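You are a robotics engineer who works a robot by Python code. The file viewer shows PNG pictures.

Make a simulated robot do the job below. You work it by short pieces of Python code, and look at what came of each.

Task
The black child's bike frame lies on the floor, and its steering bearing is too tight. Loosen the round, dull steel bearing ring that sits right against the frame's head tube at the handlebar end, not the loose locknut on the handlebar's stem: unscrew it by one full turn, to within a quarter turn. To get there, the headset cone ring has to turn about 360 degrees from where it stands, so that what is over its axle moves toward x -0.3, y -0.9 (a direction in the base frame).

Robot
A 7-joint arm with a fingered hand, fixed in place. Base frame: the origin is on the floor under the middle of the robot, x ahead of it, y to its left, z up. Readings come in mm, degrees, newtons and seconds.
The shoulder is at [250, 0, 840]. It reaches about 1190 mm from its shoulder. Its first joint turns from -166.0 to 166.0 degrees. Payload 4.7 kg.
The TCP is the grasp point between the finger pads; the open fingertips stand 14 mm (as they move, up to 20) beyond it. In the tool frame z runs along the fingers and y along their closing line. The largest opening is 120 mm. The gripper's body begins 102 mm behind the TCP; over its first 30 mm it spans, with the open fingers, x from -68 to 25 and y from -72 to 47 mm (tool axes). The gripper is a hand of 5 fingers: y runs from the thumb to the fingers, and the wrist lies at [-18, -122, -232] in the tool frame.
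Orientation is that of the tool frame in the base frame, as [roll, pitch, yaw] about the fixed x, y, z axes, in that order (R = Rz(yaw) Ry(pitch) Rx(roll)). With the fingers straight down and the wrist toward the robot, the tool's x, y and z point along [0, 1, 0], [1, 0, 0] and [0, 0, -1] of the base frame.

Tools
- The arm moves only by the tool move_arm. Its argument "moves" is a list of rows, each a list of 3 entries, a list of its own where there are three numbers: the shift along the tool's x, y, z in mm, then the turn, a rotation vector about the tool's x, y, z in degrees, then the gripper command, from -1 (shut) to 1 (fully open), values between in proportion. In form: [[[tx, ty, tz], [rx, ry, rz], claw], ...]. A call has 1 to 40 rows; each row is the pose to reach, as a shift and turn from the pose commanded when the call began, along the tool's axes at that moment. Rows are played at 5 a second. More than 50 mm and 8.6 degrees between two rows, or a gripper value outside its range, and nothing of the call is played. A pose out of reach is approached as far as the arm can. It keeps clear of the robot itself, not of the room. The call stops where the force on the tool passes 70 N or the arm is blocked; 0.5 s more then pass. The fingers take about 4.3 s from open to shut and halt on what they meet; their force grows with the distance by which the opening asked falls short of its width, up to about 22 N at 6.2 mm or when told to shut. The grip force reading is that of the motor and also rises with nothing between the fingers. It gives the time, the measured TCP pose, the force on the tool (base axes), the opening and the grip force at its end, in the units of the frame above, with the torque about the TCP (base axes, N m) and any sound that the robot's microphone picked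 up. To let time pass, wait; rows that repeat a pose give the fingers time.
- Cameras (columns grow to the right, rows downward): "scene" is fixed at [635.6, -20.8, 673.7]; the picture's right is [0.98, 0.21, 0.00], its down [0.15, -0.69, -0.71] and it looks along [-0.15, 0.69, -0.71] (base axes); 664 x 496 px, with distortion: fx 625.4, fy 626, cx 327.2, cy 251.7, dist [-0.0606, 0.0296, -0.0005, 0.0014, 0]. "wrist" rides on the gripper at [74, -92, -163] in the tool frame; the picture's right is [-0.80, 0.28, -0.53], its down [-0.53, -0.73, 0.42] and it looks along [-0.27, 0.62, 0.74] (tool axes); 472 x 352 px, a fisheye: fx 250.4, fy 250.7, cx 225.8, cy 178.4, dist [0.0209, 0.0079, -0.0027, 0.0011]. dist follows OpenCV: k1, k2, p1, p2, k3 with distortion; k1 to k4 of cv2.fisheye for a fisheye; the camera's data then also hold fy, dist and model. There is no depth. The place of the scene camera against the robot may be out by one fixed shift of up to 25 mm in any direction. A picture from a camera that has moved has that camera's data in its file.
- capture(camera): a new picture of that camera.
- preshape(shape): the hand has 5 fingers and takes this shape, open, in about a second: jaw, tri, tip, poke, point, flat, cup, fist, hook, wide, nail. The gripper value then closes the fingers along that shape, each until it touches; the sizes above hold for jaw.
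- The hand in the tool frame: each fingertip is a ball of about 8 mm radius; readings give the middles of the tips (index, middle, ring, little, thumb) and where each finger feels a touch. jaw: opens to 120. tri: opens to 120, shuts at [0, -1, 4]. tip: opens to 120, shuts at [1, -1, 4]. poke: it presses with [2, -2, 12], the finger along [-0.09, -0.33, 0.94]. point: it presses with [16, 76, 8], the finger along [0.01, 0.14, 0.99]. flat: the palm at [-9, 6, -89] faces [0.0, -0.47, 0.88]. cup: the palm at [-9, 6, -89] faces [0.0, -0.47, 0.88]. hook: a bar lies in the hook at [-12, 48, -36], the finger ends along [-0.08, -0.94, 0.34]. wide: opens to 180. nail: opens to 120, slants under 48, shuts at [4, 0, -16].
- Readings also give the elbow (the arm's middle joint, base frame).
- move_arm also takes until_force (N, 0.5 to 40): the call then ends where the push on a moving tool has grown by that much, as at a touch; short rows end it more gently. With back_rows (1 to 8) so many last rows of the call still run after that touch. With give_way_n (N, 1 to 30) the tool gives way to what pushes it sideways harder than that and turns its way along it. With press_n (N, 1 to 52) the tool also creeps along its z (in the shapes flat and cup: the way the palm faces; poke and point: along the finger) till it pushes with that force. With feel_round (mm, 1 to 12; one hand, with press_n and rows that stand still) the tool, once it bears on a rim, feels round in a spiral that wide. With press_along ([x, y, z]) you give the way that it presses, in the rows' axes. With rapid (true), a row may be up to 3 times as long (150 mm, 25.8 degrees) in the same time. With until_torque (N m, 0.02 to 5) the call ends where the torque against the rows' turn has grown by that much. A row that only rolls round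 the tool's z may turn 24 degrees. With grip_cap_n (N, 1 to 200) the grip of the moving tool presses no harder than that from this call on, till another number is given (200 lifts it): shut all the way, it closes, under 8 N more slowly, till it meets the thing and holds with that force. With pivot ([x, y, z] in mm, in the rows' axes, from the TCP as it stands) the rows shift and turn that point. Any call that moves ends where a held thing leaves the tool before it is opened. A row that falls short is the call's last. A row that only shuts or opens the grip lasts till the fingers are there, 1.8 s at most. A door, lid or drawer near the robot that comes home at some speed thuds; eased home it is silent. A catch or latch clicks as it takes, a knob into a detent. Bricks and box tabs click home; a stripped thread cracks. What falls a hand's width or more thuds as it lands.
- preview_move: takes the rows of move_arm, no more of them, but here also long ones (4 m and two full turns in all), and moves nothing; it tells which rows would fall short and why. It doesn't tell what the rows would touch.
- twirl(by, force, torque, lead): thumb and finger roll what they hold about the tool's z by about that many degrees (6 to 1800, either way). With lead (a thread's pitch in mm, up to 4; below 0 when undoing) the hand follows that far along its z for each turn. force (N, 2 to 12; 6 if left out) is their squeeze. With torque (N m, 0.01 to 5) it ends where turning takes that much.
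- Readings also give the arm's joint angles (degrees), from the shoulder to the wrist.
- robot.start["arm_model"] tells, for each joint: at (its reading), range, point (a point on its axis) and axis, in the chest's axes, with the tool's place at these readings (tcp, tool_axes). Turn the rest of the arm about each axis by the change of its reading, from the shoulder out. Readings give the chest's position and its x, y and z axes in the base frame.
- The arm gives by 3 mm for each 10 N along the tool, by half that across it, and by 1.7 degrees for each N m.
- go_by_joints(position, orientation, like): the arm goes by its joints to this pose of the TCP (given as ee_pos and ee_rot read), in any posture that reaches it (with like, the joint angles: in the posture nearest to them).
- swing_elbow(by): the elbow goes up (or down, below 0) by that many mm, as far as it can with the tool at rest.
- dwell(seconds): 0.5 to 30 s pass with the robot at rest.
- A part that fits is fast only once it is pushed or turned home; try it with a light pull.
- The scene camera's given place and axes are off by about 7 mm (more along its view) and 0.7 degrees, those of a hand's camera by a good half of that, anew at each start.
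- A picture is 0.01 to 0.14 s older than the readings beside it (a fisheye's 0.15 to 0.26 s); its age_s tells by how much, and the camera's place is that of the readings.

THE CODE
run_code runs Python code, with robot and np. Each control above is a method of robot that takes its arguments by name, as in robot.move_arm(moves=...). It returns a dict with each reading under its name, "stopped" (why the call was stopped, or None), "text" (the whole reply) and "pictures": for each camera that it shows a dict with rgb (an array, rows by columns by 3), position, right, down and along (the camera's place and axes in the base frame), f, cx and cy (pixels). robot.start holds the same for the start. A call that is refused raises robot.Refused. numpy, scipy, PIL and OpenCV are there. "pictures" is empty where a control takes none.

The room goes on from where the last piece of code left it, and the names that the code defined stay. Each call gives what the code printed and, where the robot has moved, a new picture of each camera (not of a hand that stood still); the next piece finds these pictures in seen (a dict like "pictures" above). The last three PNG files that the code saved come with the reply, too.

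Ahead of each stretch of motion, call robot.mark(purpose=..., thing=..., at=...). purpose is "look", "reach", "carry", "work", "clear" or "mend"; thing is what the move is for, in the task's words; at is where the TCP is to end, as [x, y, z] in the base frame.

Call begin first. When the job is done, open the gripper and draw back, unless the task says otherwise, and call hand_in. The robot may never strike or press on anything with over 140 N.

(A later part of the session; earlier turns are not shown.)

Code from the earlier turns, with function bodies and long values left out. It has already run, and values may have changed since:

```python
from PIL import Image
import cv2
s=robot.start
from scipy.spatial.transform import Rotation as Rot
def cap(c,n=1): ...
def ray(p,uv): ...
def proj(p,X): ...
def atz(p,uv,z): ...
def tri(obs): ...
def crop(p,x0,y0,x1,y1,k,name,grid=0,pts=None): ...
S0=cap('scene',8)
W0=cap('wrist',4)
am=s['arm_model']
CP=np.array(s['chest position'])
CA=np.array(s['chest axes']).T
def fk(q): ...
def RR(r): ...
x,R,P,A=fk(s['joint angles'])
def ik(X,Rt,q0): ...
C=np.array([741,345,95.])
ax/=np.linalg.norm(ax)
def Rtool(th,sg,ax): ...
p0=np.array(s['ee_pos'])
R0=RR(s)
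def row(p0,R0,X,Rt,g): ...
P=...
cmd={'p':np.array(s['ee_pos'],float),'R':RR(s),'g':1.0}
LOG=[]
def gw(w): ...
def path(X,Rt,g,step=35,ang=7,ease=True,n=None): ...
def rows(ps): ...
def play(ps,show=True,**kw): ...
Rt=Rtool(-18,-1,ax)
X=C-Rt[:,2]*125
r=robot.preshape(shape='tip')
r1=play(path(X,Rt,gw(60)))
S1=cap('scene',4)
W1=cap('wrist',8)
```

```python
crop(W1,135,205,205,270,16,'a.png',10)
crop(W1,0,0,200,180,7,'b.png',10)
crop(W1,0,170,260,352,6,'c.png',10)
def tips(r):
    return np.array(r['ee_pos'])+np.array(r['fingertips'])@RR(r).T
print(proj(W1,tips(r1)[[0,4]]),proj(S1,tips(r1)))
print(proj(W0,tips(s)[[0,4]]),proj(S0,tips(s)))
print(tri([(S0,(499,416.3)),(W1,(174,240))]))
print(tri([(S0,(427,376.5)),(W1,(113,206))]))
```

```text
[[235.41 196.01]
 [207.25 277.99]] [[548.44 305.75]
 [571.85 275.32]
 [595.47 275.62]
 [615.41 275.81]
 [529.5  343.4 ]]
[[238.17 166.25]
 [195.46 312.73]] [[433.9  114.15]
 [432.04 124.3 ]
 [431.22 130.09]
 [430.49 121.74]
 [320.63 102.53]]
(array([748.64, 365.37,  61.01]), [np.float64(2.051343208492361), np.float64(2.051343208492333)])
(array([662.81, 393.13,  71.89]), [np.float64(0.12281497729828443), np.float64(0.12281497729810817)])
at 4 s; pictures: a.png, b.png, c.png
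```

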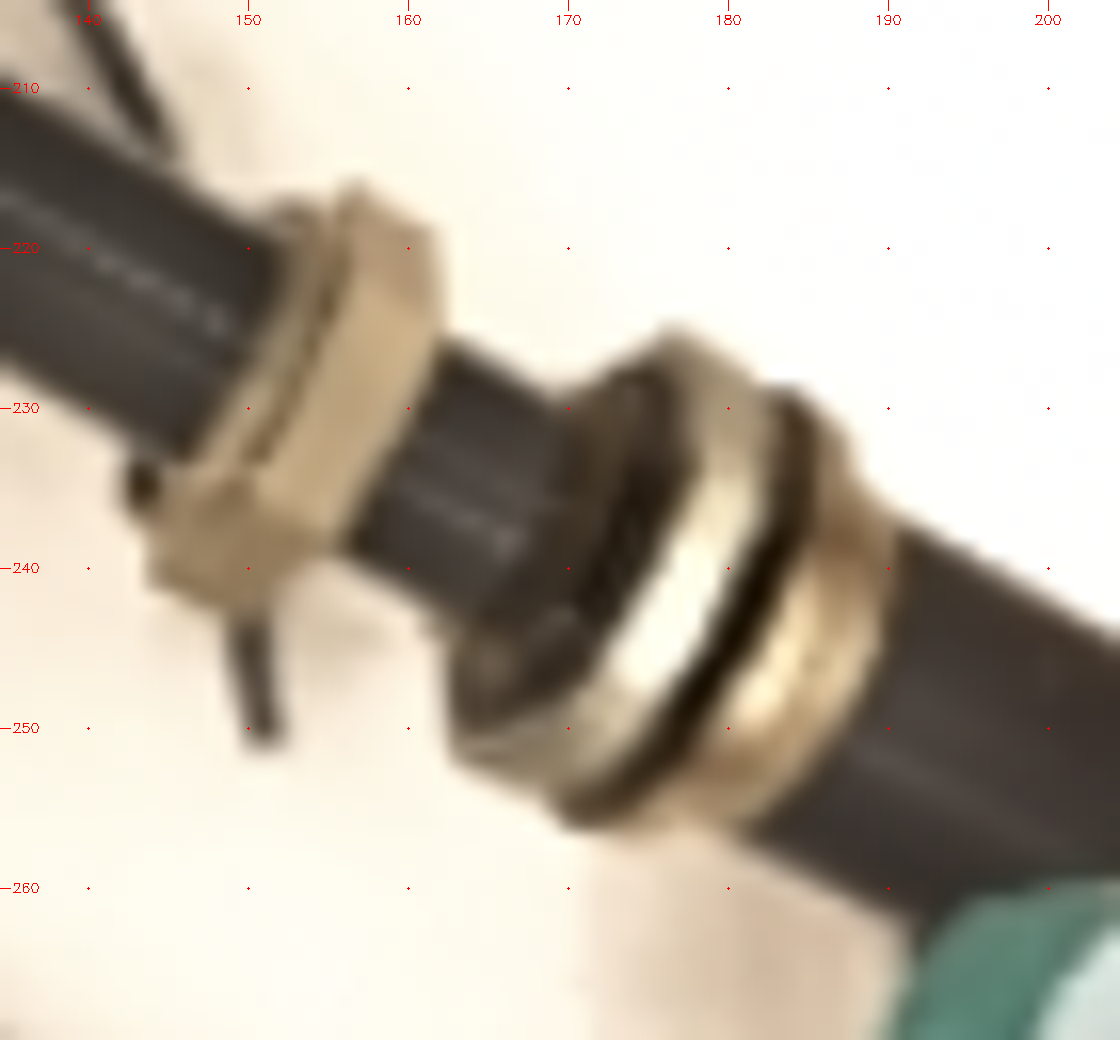

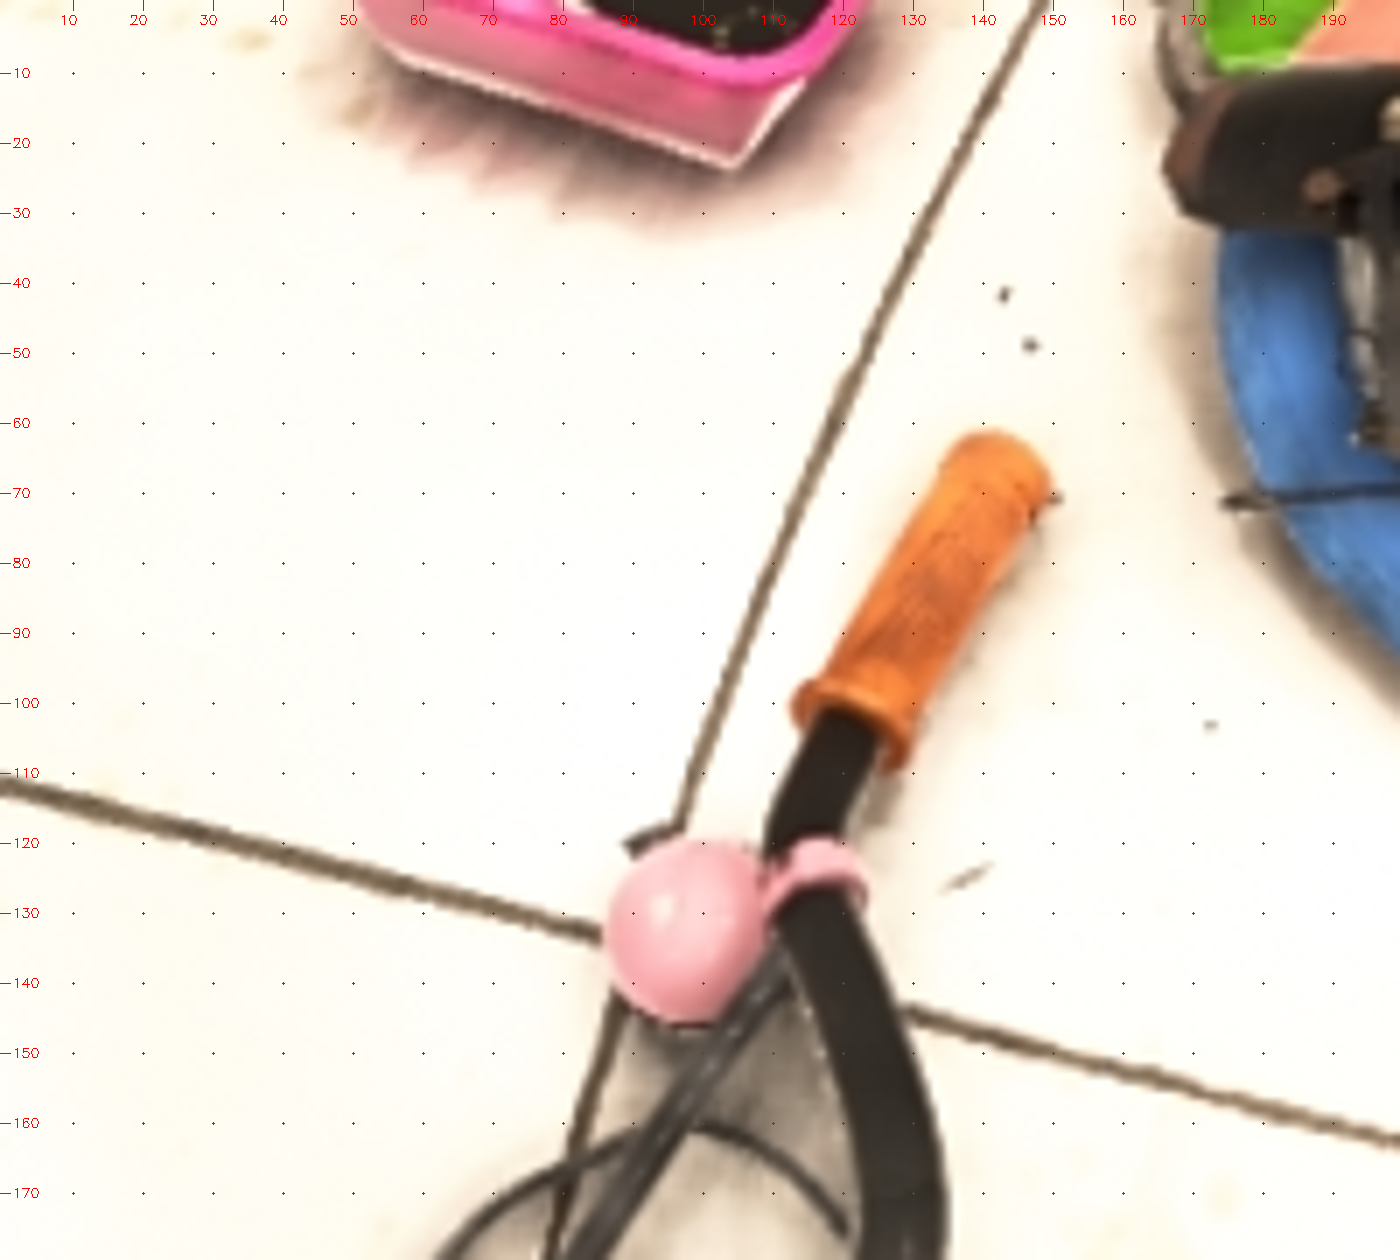

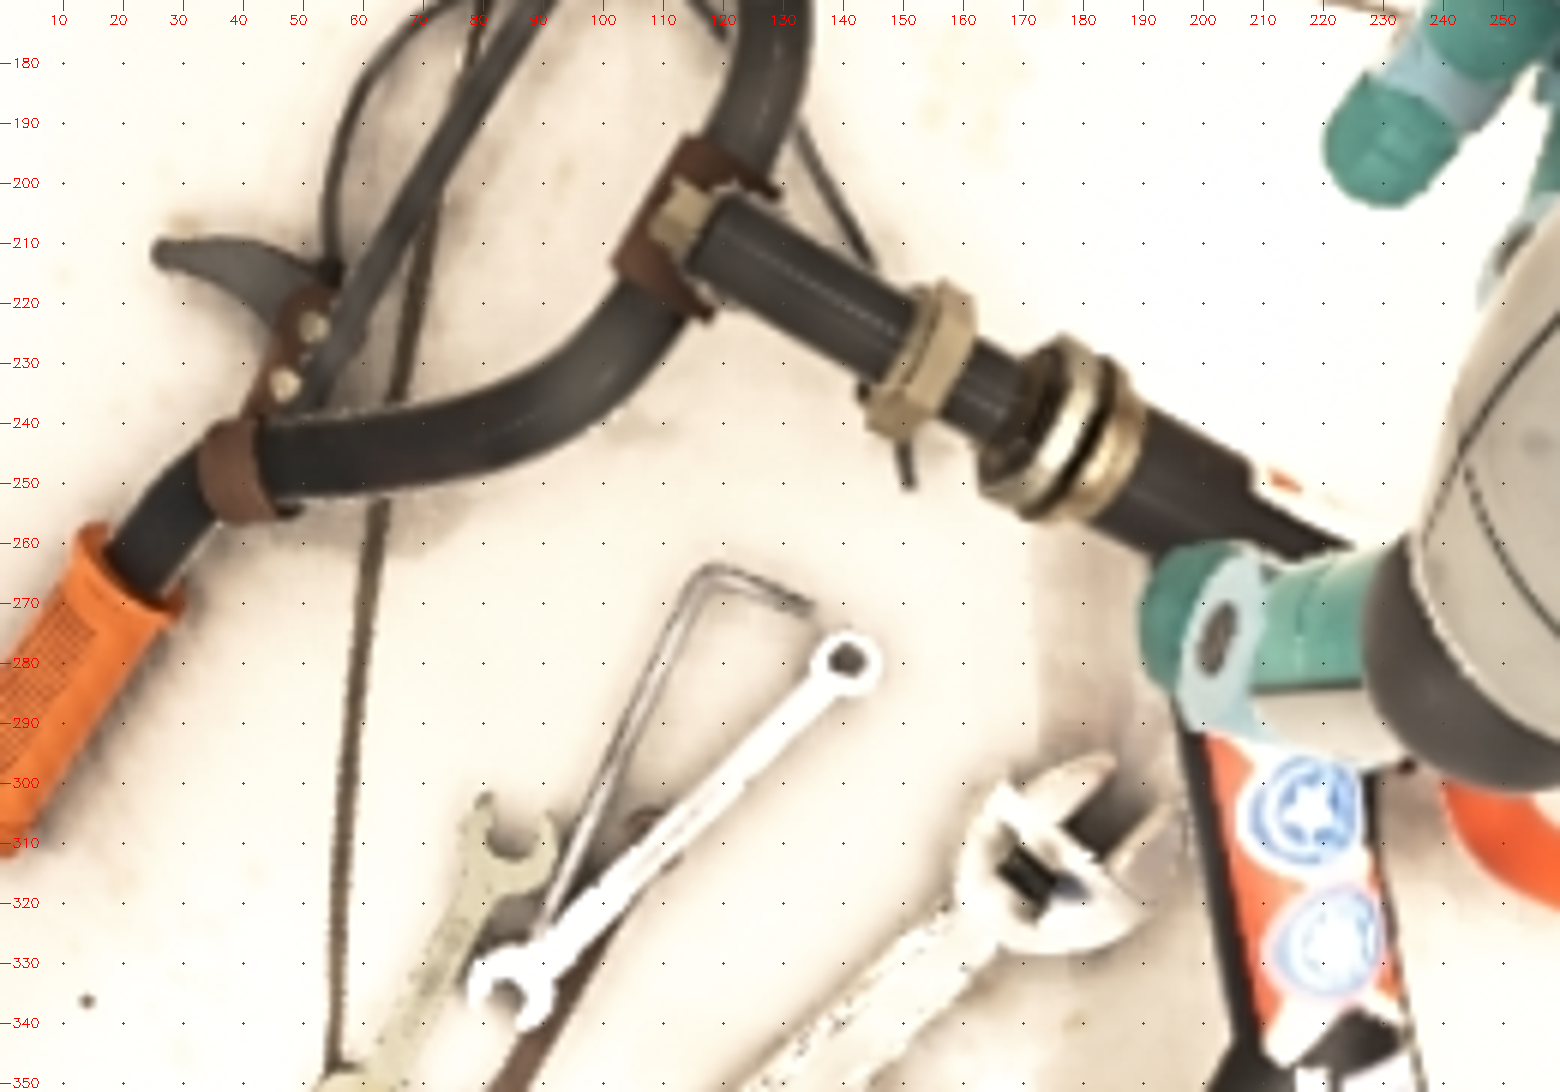

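```python
crop(S0,290,70,470,160,8,'a.png',10,proj(S0,tips(s)))
crop(S0,330,400,664,496,5,'b.png',10)
crop(W0,0,120,280,352,5,'c.png',10,proj(W0,tips(s)))
```

```text
at 4 s; pictures: a.png, b.png, c.png
```

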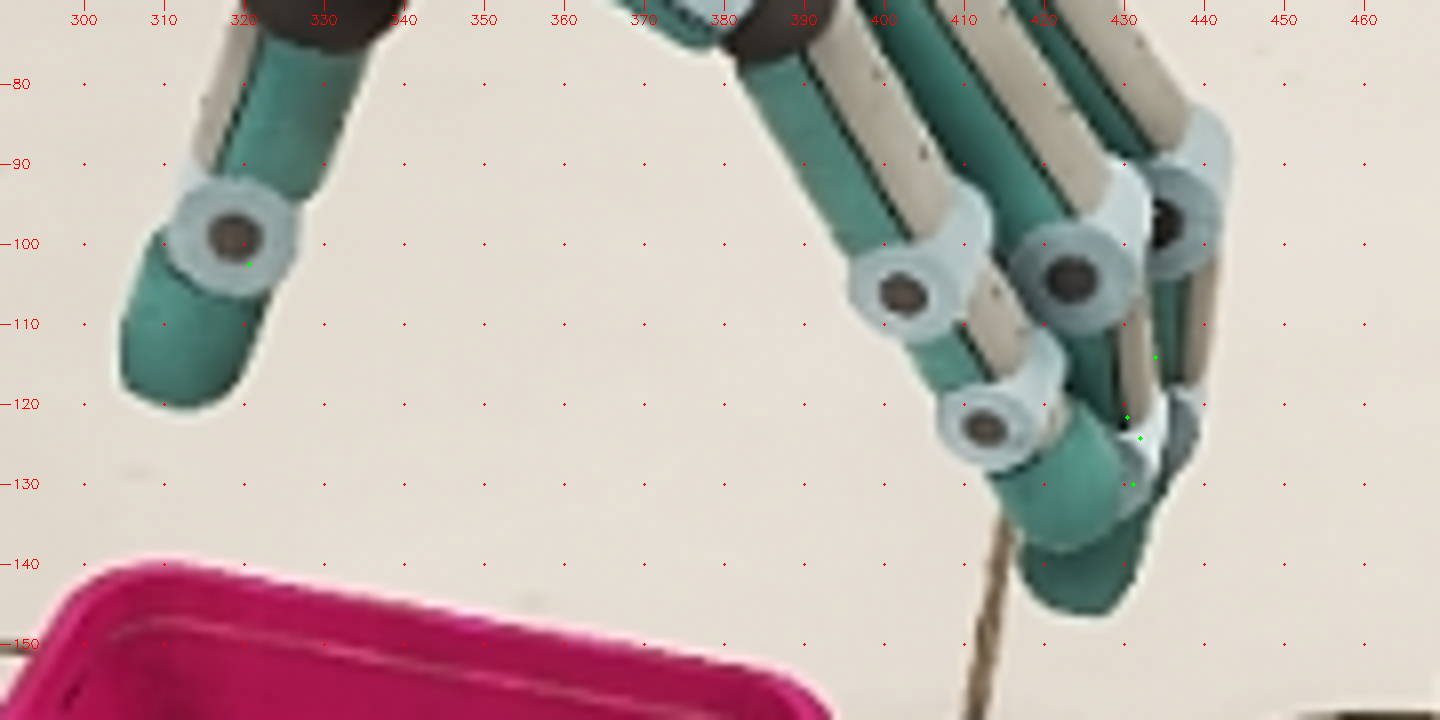

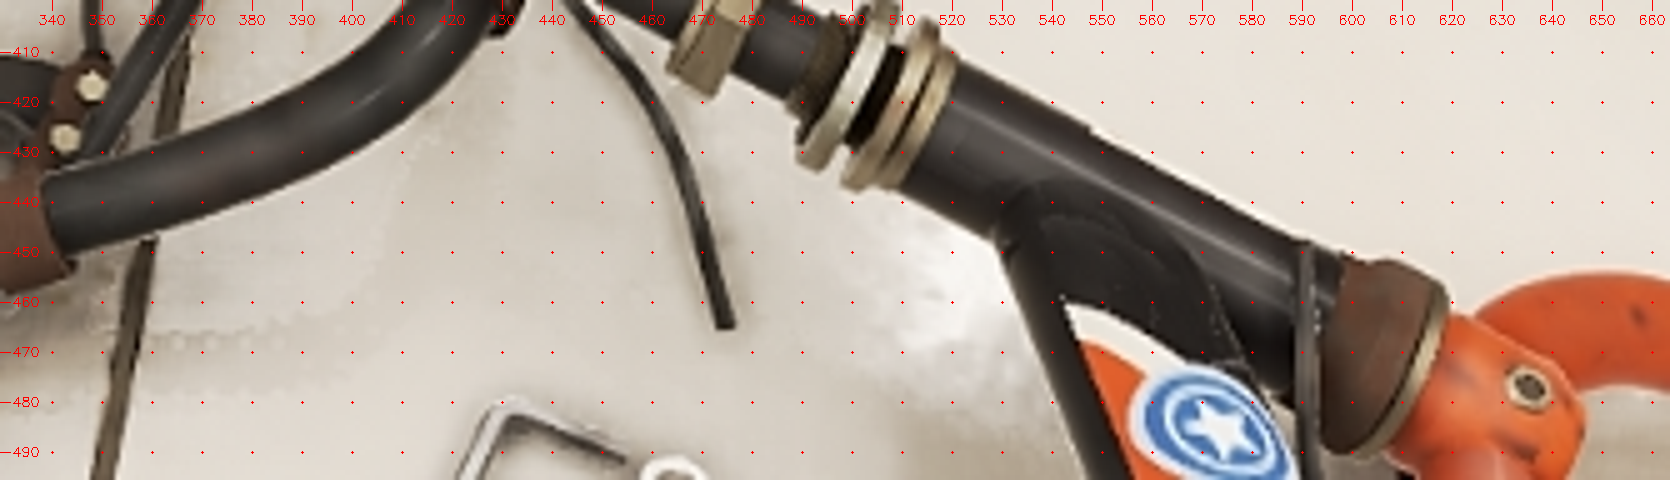

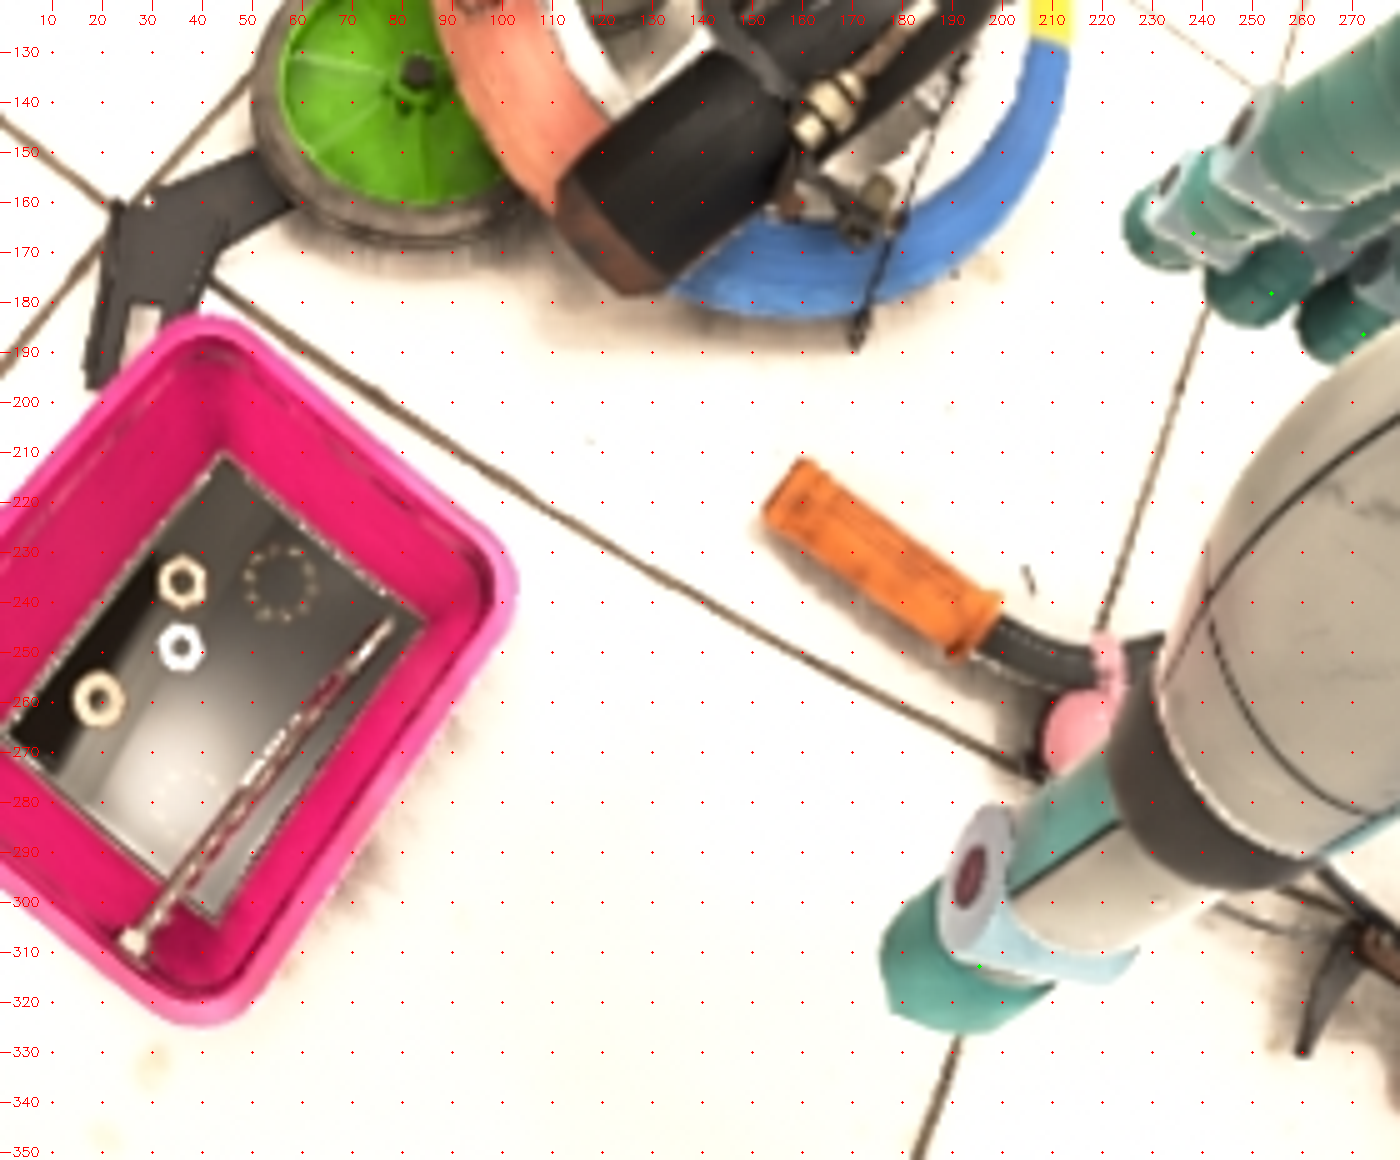

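```python
from scipy.optimize import least_squares
PIC={'S0':S0,'S1':S1,'W0':W0,'W1':W1}
def adj(p,v):
    M=np.stack([p['right'],p['down'],p['along']],1);U,_,Vt=np.linalg.svd(M);M=U@Vt
    q=dict(p);q['position']=p['position']+M@v[:3];M2=M@Rot.from_rotvec(v[3:],degrees=True).as_matrix()
    q['right'],q['down'],q['along']=M2.T;return q
PTS={'dot1':({'S0':(416.2,236.8),'W1':(143,41.5)},1.5),
'dot2':({'S0':(423.2,244.4),'W1':(146.8,48.9)},1.5),
'dot3':({'S0':(471,299.5),'W1':(172.4,103.1)},1.5),
'sliver':({'S0':(434.2,325.7),'W1':(137.8,124.9),'W0':(205.4,235.5)},1),
'tub':({'S0':(363.5,222),'W1':(104.2,23.3),'W0':(84.5,244)},2),
'lever':({'S0':(306,417.3),'W1':(25,211.7),'W0':(260,331)},None),
'b1':({'S0':(348,416.8),'W1':(51.8,223.8)},None),
'b2':({'S0':(342.6,427),'W1':(47,233.4)},None),
'cable':({'S0':(474.6,465.3),'W1':(151.1,251)},None),
'allen':({'S0':(455,491),'W1':(135,270.5)},3),
'star':({'S0':(573.5,486),'W1':(217,304.5)},None),
'bolt':({'S0':(427,376.5),'W1':(113.3,205.5)},None),
'ring':({'S0':(499.2,416.3),'W1':(172.6,239.8)},None),
'nut':({'S0':(474.7,404.5),'W1':(153.2,229.8)},None),
'loop':({'S0':(464.5,261.3),'W1':(174,71.3),'W0':(170.7,190)},None)}
KN=[('S0',tips(s)[4],(312.7,112.5),1),('S0',tips(s)[3],(422,131),1.2),('S0',tips(s)[2],(424.5,138.5),1.2),('S1',tips(r1)[4],(523,349.5),1),
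('W1',tips(r1)[0],(230.5,194),1),('W1',tips(r1)[4],(201,274.5),2),('W0',tips(s)[0],(232.8,165),1),('W0',tips(s)[1],(249.5,176),1.2),('W0',tips(s)[4],(190,311),1.5)]
def BA():
    global VS,VW,XP
    names=list(PTS)
    x0=np.r_[np.zeros(12),np.concatenate([tri([(PIC[k],uv) for k,uv in PTS[n][0].items()])[0] for n in names])]
    def res(x,pr=False):
        cams={k:adj(p,x[:6] if k[0]=='S' else x[6:12]) for k,p in PIC.items()}
        e=list(x[:3]/14)+list(x[3:6]/0.6)+list(x[6:9]/3.5)+list(x[9:12]/0.4)
        for i,n in enumerate(names):
            X=x[12+3*i:15+3*i];ee=[]
            for k,uv in PTS[n][0].items(): ee+=list(proj(cams[k],X)-uv)
            e+=[v/0.5 for v in ee]
            if PTS[n][1] is not None:e.append((X[2]-PTS[n][1])/1.5)
            if pr:print(n,X,np.array(ee))
        for k,X,uv,sd in KN:
            d=proj(cams[k],X)-uv;e+=list(d/sd)
            if pr:print(k,d)
        return np.array(e)
    o=least_squares(res,x0,loss='soft_l1',f_scale=2);res(o.x,True)
    VS,VW=o.x[:6],o.x[6:12];XP={n:o.x[12+3*i:15+3*i] for i,n in enumerate(names)}
    cov=np.linalg.inv(o.jac.T@o.jac);i=names.index('ring')
    print(VS,VW,'ring sd',np.sqrt(np.diag(cov))[12+3*i:15+3*i])
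BA()
d=XP['ring']-XP['bolt'];print(d/np.linalg.norm(d),np.degrees(np.arctan2(d[1],d[0])),np.degrees(np.arcsin(d[2]/np.linalg.norm(d))))
```

```text
dot1 [631.37 710.73   1.5 ] [ 0.04  0.04 -0.04 -0.05]
dot2 [643.89 695.51   1.51] [ 0.09  0.07 -0.1  -0.11]
dot3 [721.44 595.17   1.49] [-0.   -0.01  0.    0.01]
sliver [673.19 537.09   1.15] [-0.15  0.18  0.12 -0.18  0.07 -0.09]
tub [543.99 728.61   2.39] [-0.09 -0.16  0.68  0.24 -0.07  0.42]
lever [532.31 358.59  10.67] [-0.31  0.1   0.16 -0.23  0.23 -0.32]
b1 [584.89 352.55  39.36] [ 0.24  0.12 -0.3  -0.13]
b2 [580.97 338.22  39.84] [ 0.05  0.03 -0.07 -0.03]
cable [735.87 340.33   1.49] [ 0.02  0.   -0.03 -0.  ]
allen [715.39 305.29   1.67] [-0.03 -0.26  0.05  0.37]
star [818.18 286.97  94.14] [-0.31  0.08  0.48 -0.02]
bolt [667.1  392.86  86.28] [ 0.17  0.04 -0.18 -0.06]
ring [750.18 364.89  73.66] [ 0.33 -0.02 -0.41 -0.03]
nut [722.72 373.46  75.64] [ 0.13  0.   -0.15 -0.02]
loop [706.02 643.65  28.07] [-0.03  0.02 -0.04  0.01  0.01 -0.08]
S0 [ 0.82 -0.47]
S0 [ 0.32 -0.69]
S0 [-1.23 -0.12]
S1 [-0.65  0.03]
W1 [-0.24  0.62]
W1 [1.14 1.07]
W0 [0.26 0.19]
W0 [-0.87  1.02]
W0 [ 0.38 -1.18]
[ 2.95 -4.07 -5.29  0.44  0.29  0.67] [ 2.98  0.62 -2.37 -0.11  0.42  0.23] ring sd [0.79 0.86 1.8 ]
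[ 0.94 -0.32 -0.14] -18.605521731164213 -8.190755037704687
at 4 s; pictures: none, as the robot has not moved
```

```python
from scipy.ndimage import map_coordinates
C=XP['ring'].copy();ax=d/np.linalg.norm(d)
def edges(p,C,ax,t,r0,dr=4):
    P=C+ax*t;v=P-p['position'];n=np.cross(ax,v);n/=np.linalg.norm(n)
    g=p['rgb'].astype(float).mean(2);out=[]
    for sgn in(1,-1):
        rs=np.arange(r0-dr,r0+dr,0.1);uv=proj(p,P+sgn*rs[:,None]*n)
        I=map_coordinates(g,[uv[:,1],uv[:,0]],order=3);m=(I[:8].mean()+I[-8:].mean())/2
        k=np.where(I<m)[0].max();out.append(rs[k])
    return (out[0]-out[1])/2,(out[0]+out[1])/2
for nm,p,ts in(('S',adj(S0,VS),[(-70,11),(-60,11),(-50,11),(-43,11),(-20,11),(-15,11),(-7,13),(-1,19),(0,19),(1,19),(10,19),(22,16),(28,16),(35,16),(40,16)]),('W',adj(W1,VW),[(-70,11),(-60,11),(-55,11),(-20,11),(-17,11),(-1,19),(0,19),(1,19),(10,19),(25,16),(28,16),(35,16),(40,16)])):
    for t,r0 in ts: print(nm,t,np.array(edges(p,C,ax,t,r0)))
def circ(C,ax,t,r,n=40):
    R=Rtool(0,-1,ax);a=np.linspace(0,2*np.pi,n,endpoint=False)
    return C+ax*t+r*(np.cos(a)[:,None]*R[:,1]+np.sin(a)[:,None]*R[:,2])
M=np.r_[circ(C,ax,-2.8,19.3),circ(C,ax,2.8,19.3)]
crop(S0,475,390,535,445,16,'a.png',10,proj(adj(S0,VS),M))
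crop(W1,145,215,205,270,16,'b.png',10,proj(adj(W1,VW),M))
def pose(th,back=0,phi=0):
    R=Rtool(th,-1,ax)@Rot.from_euler('y',phi,degrees=True).as_matrix()
    return C-R@(PIN+[0,0,back]),R
PIN=np.array([0,-1.,4.])
for phi in(0,-8,8):
    q=np.array(r1['joint angles'])
    for th in(-18,-25,-30,-35,-40,-45,-40,-30,-18,0,15,30,40,45):
        X,R=pose(th,0,phi);q,e,P=ik(X,R,q);print(phi,th,q.round(0),round(e,3),P[5].round(0))
```

```text
S -70 [-2.55 11.45]
S -60 [-0.6  9.6]
S -50 [-0.9 10. ]
S -43 [-0.8 10. ]
S -20 [-0.35 10.15]
S -15 [-0.3 10.2]
S -7 [-0.15 11.75]
S -1 [-0.15 20.45]
S 0 [ 0.  20.5]
S 1 [ 0.1 20.5]
S 10 [ 0.25 20.45]
S 22 [ 0.25 15.75]
S 28 [ 0.5 15.8]
S 35 [ 0.5 15.8]
S 40 [ 0.6 15.8]
W -70 [-0.4 10.7]
W -60 [-0.15  9.65]
W -55 [ 2.5 12.3]
W -20 [0.1 9.9]
W -17 [0.1 9.9]
W -1 [-0.25 19.65]
W 0 [-0.15 19.75]
W 1 [-0.05 19.85]
W 10 [-0.1 20. ]
W 25 [ 0.15 15.35]
W 28 [ 0.2 15.4]
W 35 [ 0.05 15.35]
W 40 [-0.3 15.6]
0 -18 [ -30.   99.   -5.   73. -101.  -19.   63.] 0.0 [789. 307. 331.]
0 -25 [ -32.  101.   -9.   70. -131.  -19.   94.] 0.001 [799. 337. 334.]
0 -30 [ -33.  103.  -10.   67. -150.  -22.  114.] 0.001 [807. 359. 334.]
0 -35 [ -34.  105.  -11.   63. -163.  -27.  127.] 0.0 [814. 381. 332.]
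0 -40 [ -35.  107.  -10.   57. -164.  -34.  136.] 0.149 [822. 404. 328.]
0 -45 [ -36.  110.  -10.   49. -164.  -42.  142.] 0.274 [831. 427. 324.]
0 -40 [ -35.  107.  -10.   57. -164.  -34.  136.] 0.149 [822. 404. 328.]
0 -30 [ -33.  102.   -7.   66. -150.  -22.  114.] 0.0 [807. 360. 334.]
0 -18 [ -30.   96.    0.   70. -101.  -19.   63.] 0.0 [789. 307. 331.]
0 0 [-25.  92.  13.  69. -65. -35.  23.] 0.0 [760. 233. 305.]
0 15 [-20.  94.  17.  67. -59. -51.  13.] 0.0 [737. 181. 266.]
0 30 [-17. 100.  17.  61. -58. -67.  10.] 0.0 [715. 141. 214.]
0 40 [-15. 106.  17.  56. -58. -76.  10.] 0.0 [703. 122. 173.]
0 45 [-15. 110.  16.  52. -58. -81.  10.] 0.0 [697. 116. 151.]
-8 -18 [-32.  94.   2.  74. -73. -14.  32.] 0.0 [758. 317. 336.]
-8 -25 [ -34.  100.   -9.   75. -118.  -10.   78.] 0.0 [768. 348. 339.]
-8 -30 [ -35.  102.  -10.   72. -153.  -13.  114.] 0.0 [776. 370. 339.]
-8 -35 [ -36.  103.  -10.   68. -164.  -19.  132.] 0.137 [784. 392. 337.]
-8 -40 [ -37.  105.  -10.   62. -164.  -27.  141.] 0.314 [794. 416. 335.]
-8 -45 [ -38.  107.  -10.   55. -164.  -35.  145.] 0.424 [805. 441. 332.]
-8 -40 [ -37.  105.  -10.   62. -164.  -27.  141.] 0.314 [794. 416. 335.]
-8 -30 [ -35.  100.   -7.   71. -153.  -13.  114.] 0.0 [776. 370. 339.]
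-8 -18 [-32.  85.  21.  61. -82. -13.  42.] 0.001 [758. 318. 336.]
-8 0 [-27.  77.  46.  47. -56. -31.  14.] 0.0 [729. 244. 310.]
-8 15 [-23.  79.  51.  43. -51. -47.   8.] 0.0 [706. 191. 271.]
-8 30 [-19.  87.  51.  37. -51. -63.   6.] 0.0 [684. 151. 218.]
-8 40 [-18.  94.  49.  32. -50. -73.   7.] 0.0 [672. 133. 178.]
-8 45 [-17.  98.  47.  29. -50. -78.   7.] 0.0 [666. 126. 156.]
8 -18 [ -28.  102.   -8.   69. -116.  -27.   80.] 0.0 [818. 296. 322.]
8 -25 [ -29.  104.   -9.   65. -136.  -28.  102.] 0.0 [829. 325. 325.]
8 -30 [ -31.  106.  -10.   61. -148.  -31.  116.] 0.001 [836. 347. 325.]
8 -35 [ -32.  108.  -11.   57. -158.  -36.  126.] 0.0 [843. 369. 323.]
8 -40 [ -33.  111.  -11.   51. -164.  -42.  135.] 0.033 [850. 390. 319.]
8 -45 [ -34.  114.  -10.   42. -164.  -50.  141.] 0.157 [857. 412. 315.]
8 -40 [ -33.  110.   -9.   50. -164.  -42.  135.] 0.033 [850. 390. 319.]
8 -30 [ -31.  104.   -6.   59. -148.  -31.  116.] 0.0 [836. 347. 325.]
8 -18 [ -28.  100.   -2.   66. -116.  -27.   81.] 0.0 [818. 296. 322.]
8 0 [-23.  96.   7.  67. -81. -37.  41.] 0.0 [790. 223. 296.]
8 15 [-18.  99.  11.  65. -71. -52.  27.] 0.0 [767. 172. 257.]
8 30 [-15. 105.  11.  59. -68. -67.  21.] 0.0 [746. 133. 205.]
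8 40 [-13. 111.  10.  54. -67. -76.  20.] 0.0 [734. 115. 165.]
8 45 [-13. 114.  10.  50. -67. -81.  20.] 0.0 [728. 109. 143.]
at 4 s; pictures: a.png, b.png
```

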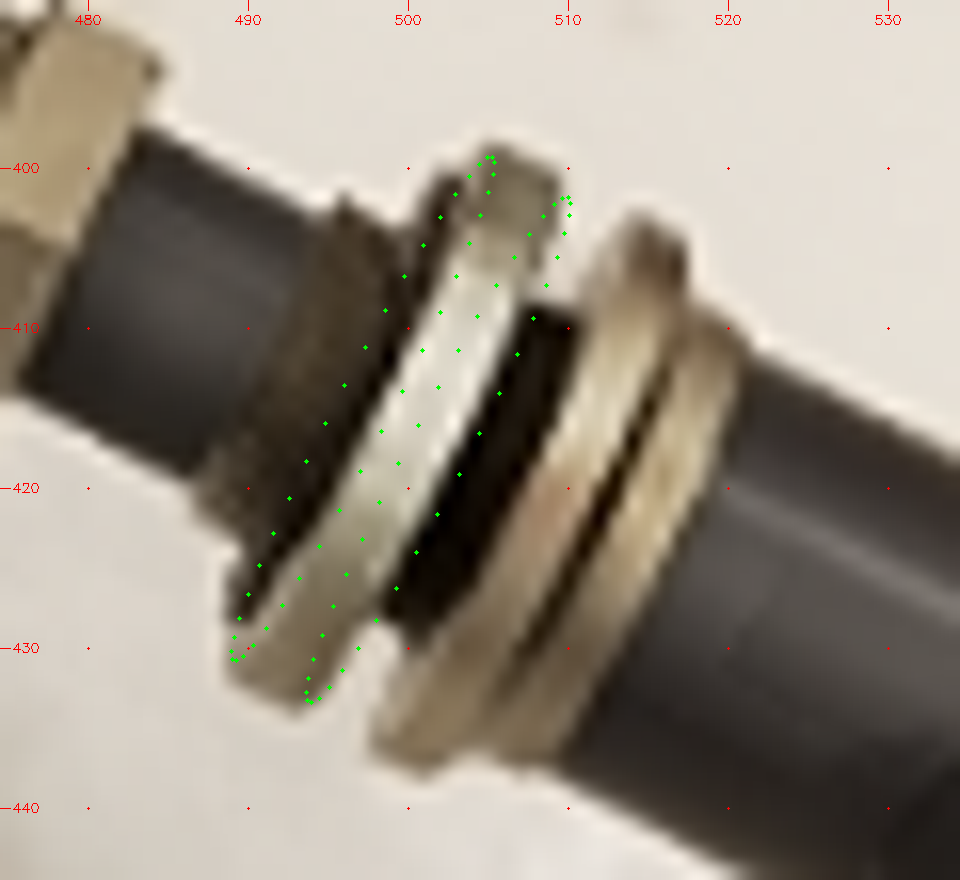

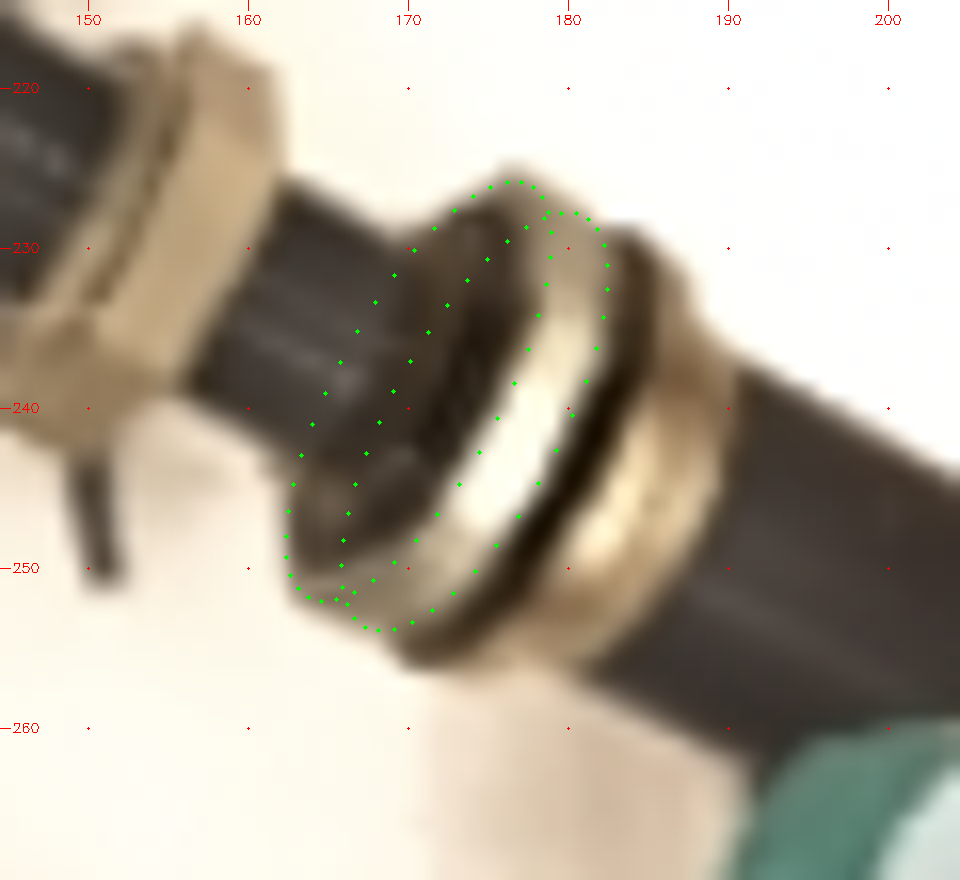

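```python
def nrm(p):
    n=np.cross(ax,C-p['position']);return n/np.linalg.norm(n)
N=np.stack([nrm(adj(S0,VS)),nrm(adj(W1,VW)),ax])
ax=ax+np.linalg.solve(N,[0.0145,0.002,0]);ax/=np.linalg.norm(ax)
print(ax,np.degrees(np.arctan2(ax[1],ax[0])),np.degrees(np.arcsin(ax[2])))
TH0,TH1=-22,38
X,R=pose(TH0,30)
pv=robot.preview_move(moves=rows([(X,R,0)]+[pose(t)+(0,) for t in np.linspace(TH0,TH1,11)]+[pose(t)+(0,) for t in np.linspace(TH1,TH0,11)]));print(pv['text'])
robot.mark(purpose='reach',thing='headset cone ring',at=[float(v) for v in X])
r2=play(path(X,R,gw(56),step=22))
S2=cap('scene',6);W2=cap('wrist',8)
M=np.r_[circ(C,ax,-2.8,20),circ(C,ax,2.8,20),tips(r2)[[0,4]]]
crop(S2,450,340,570,460,9,'a.png',10,proj(adj(S2,VS),M))
crop(W2,160,180,260,300,10,'b.png',10,proj(adj(W2,VW),M))
crop(W2,0,0,330,352,4,'c.png',20)
```

```text
[ 0.94 -0.32 -0.12] -18.57290953903682 -6.7403070197671875
every row is in reach
fingertips at the last pose, as now bent (base frame): [[759.0, 399.0, 57.0], [771.0, 377.0, 128.0], [790.0, 370.0, 137.0], [805.0, 367.0, 142.0], [739.0, 329.0, 87.0]]
clock: 6.3
ee_pos: [758.0, 377.6, 103.5]
ee_rot: [-157.7, -6.8, 161.6]
ft_force: [-1.4, -0.1, -0.1]
wrist_torque: [0.0, 0.03, -0.02]
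width: 56.1
gripper_force: 0.0
shape: tip
fingertips: [[-0.3, 36.1, 4.8], [-10.5, -4.8, -56.2], [-29.6, -9.0, -65.3], [-43.3, -9.5, -72.7], [0.4, -37.9, 3.9]]
joint angles: [-31.1, 96.7, -7.1, 75.6, -113.7, -17.0, 76.1]
elbow: [664.1, 252.9, 771.6]
joints allow a turn about the tool's z of: [10.0, -60.0]
chest position: [249.8, 16.1, 842.1]
chest axes: [[1.0, 0.0, -0.0001], [0.0, 0.9998, -0.0194], [0.0001, 0.0194, 0.9998]]
at 6 s; pictures: scene, wrist, a.png, b.png, c.png
```

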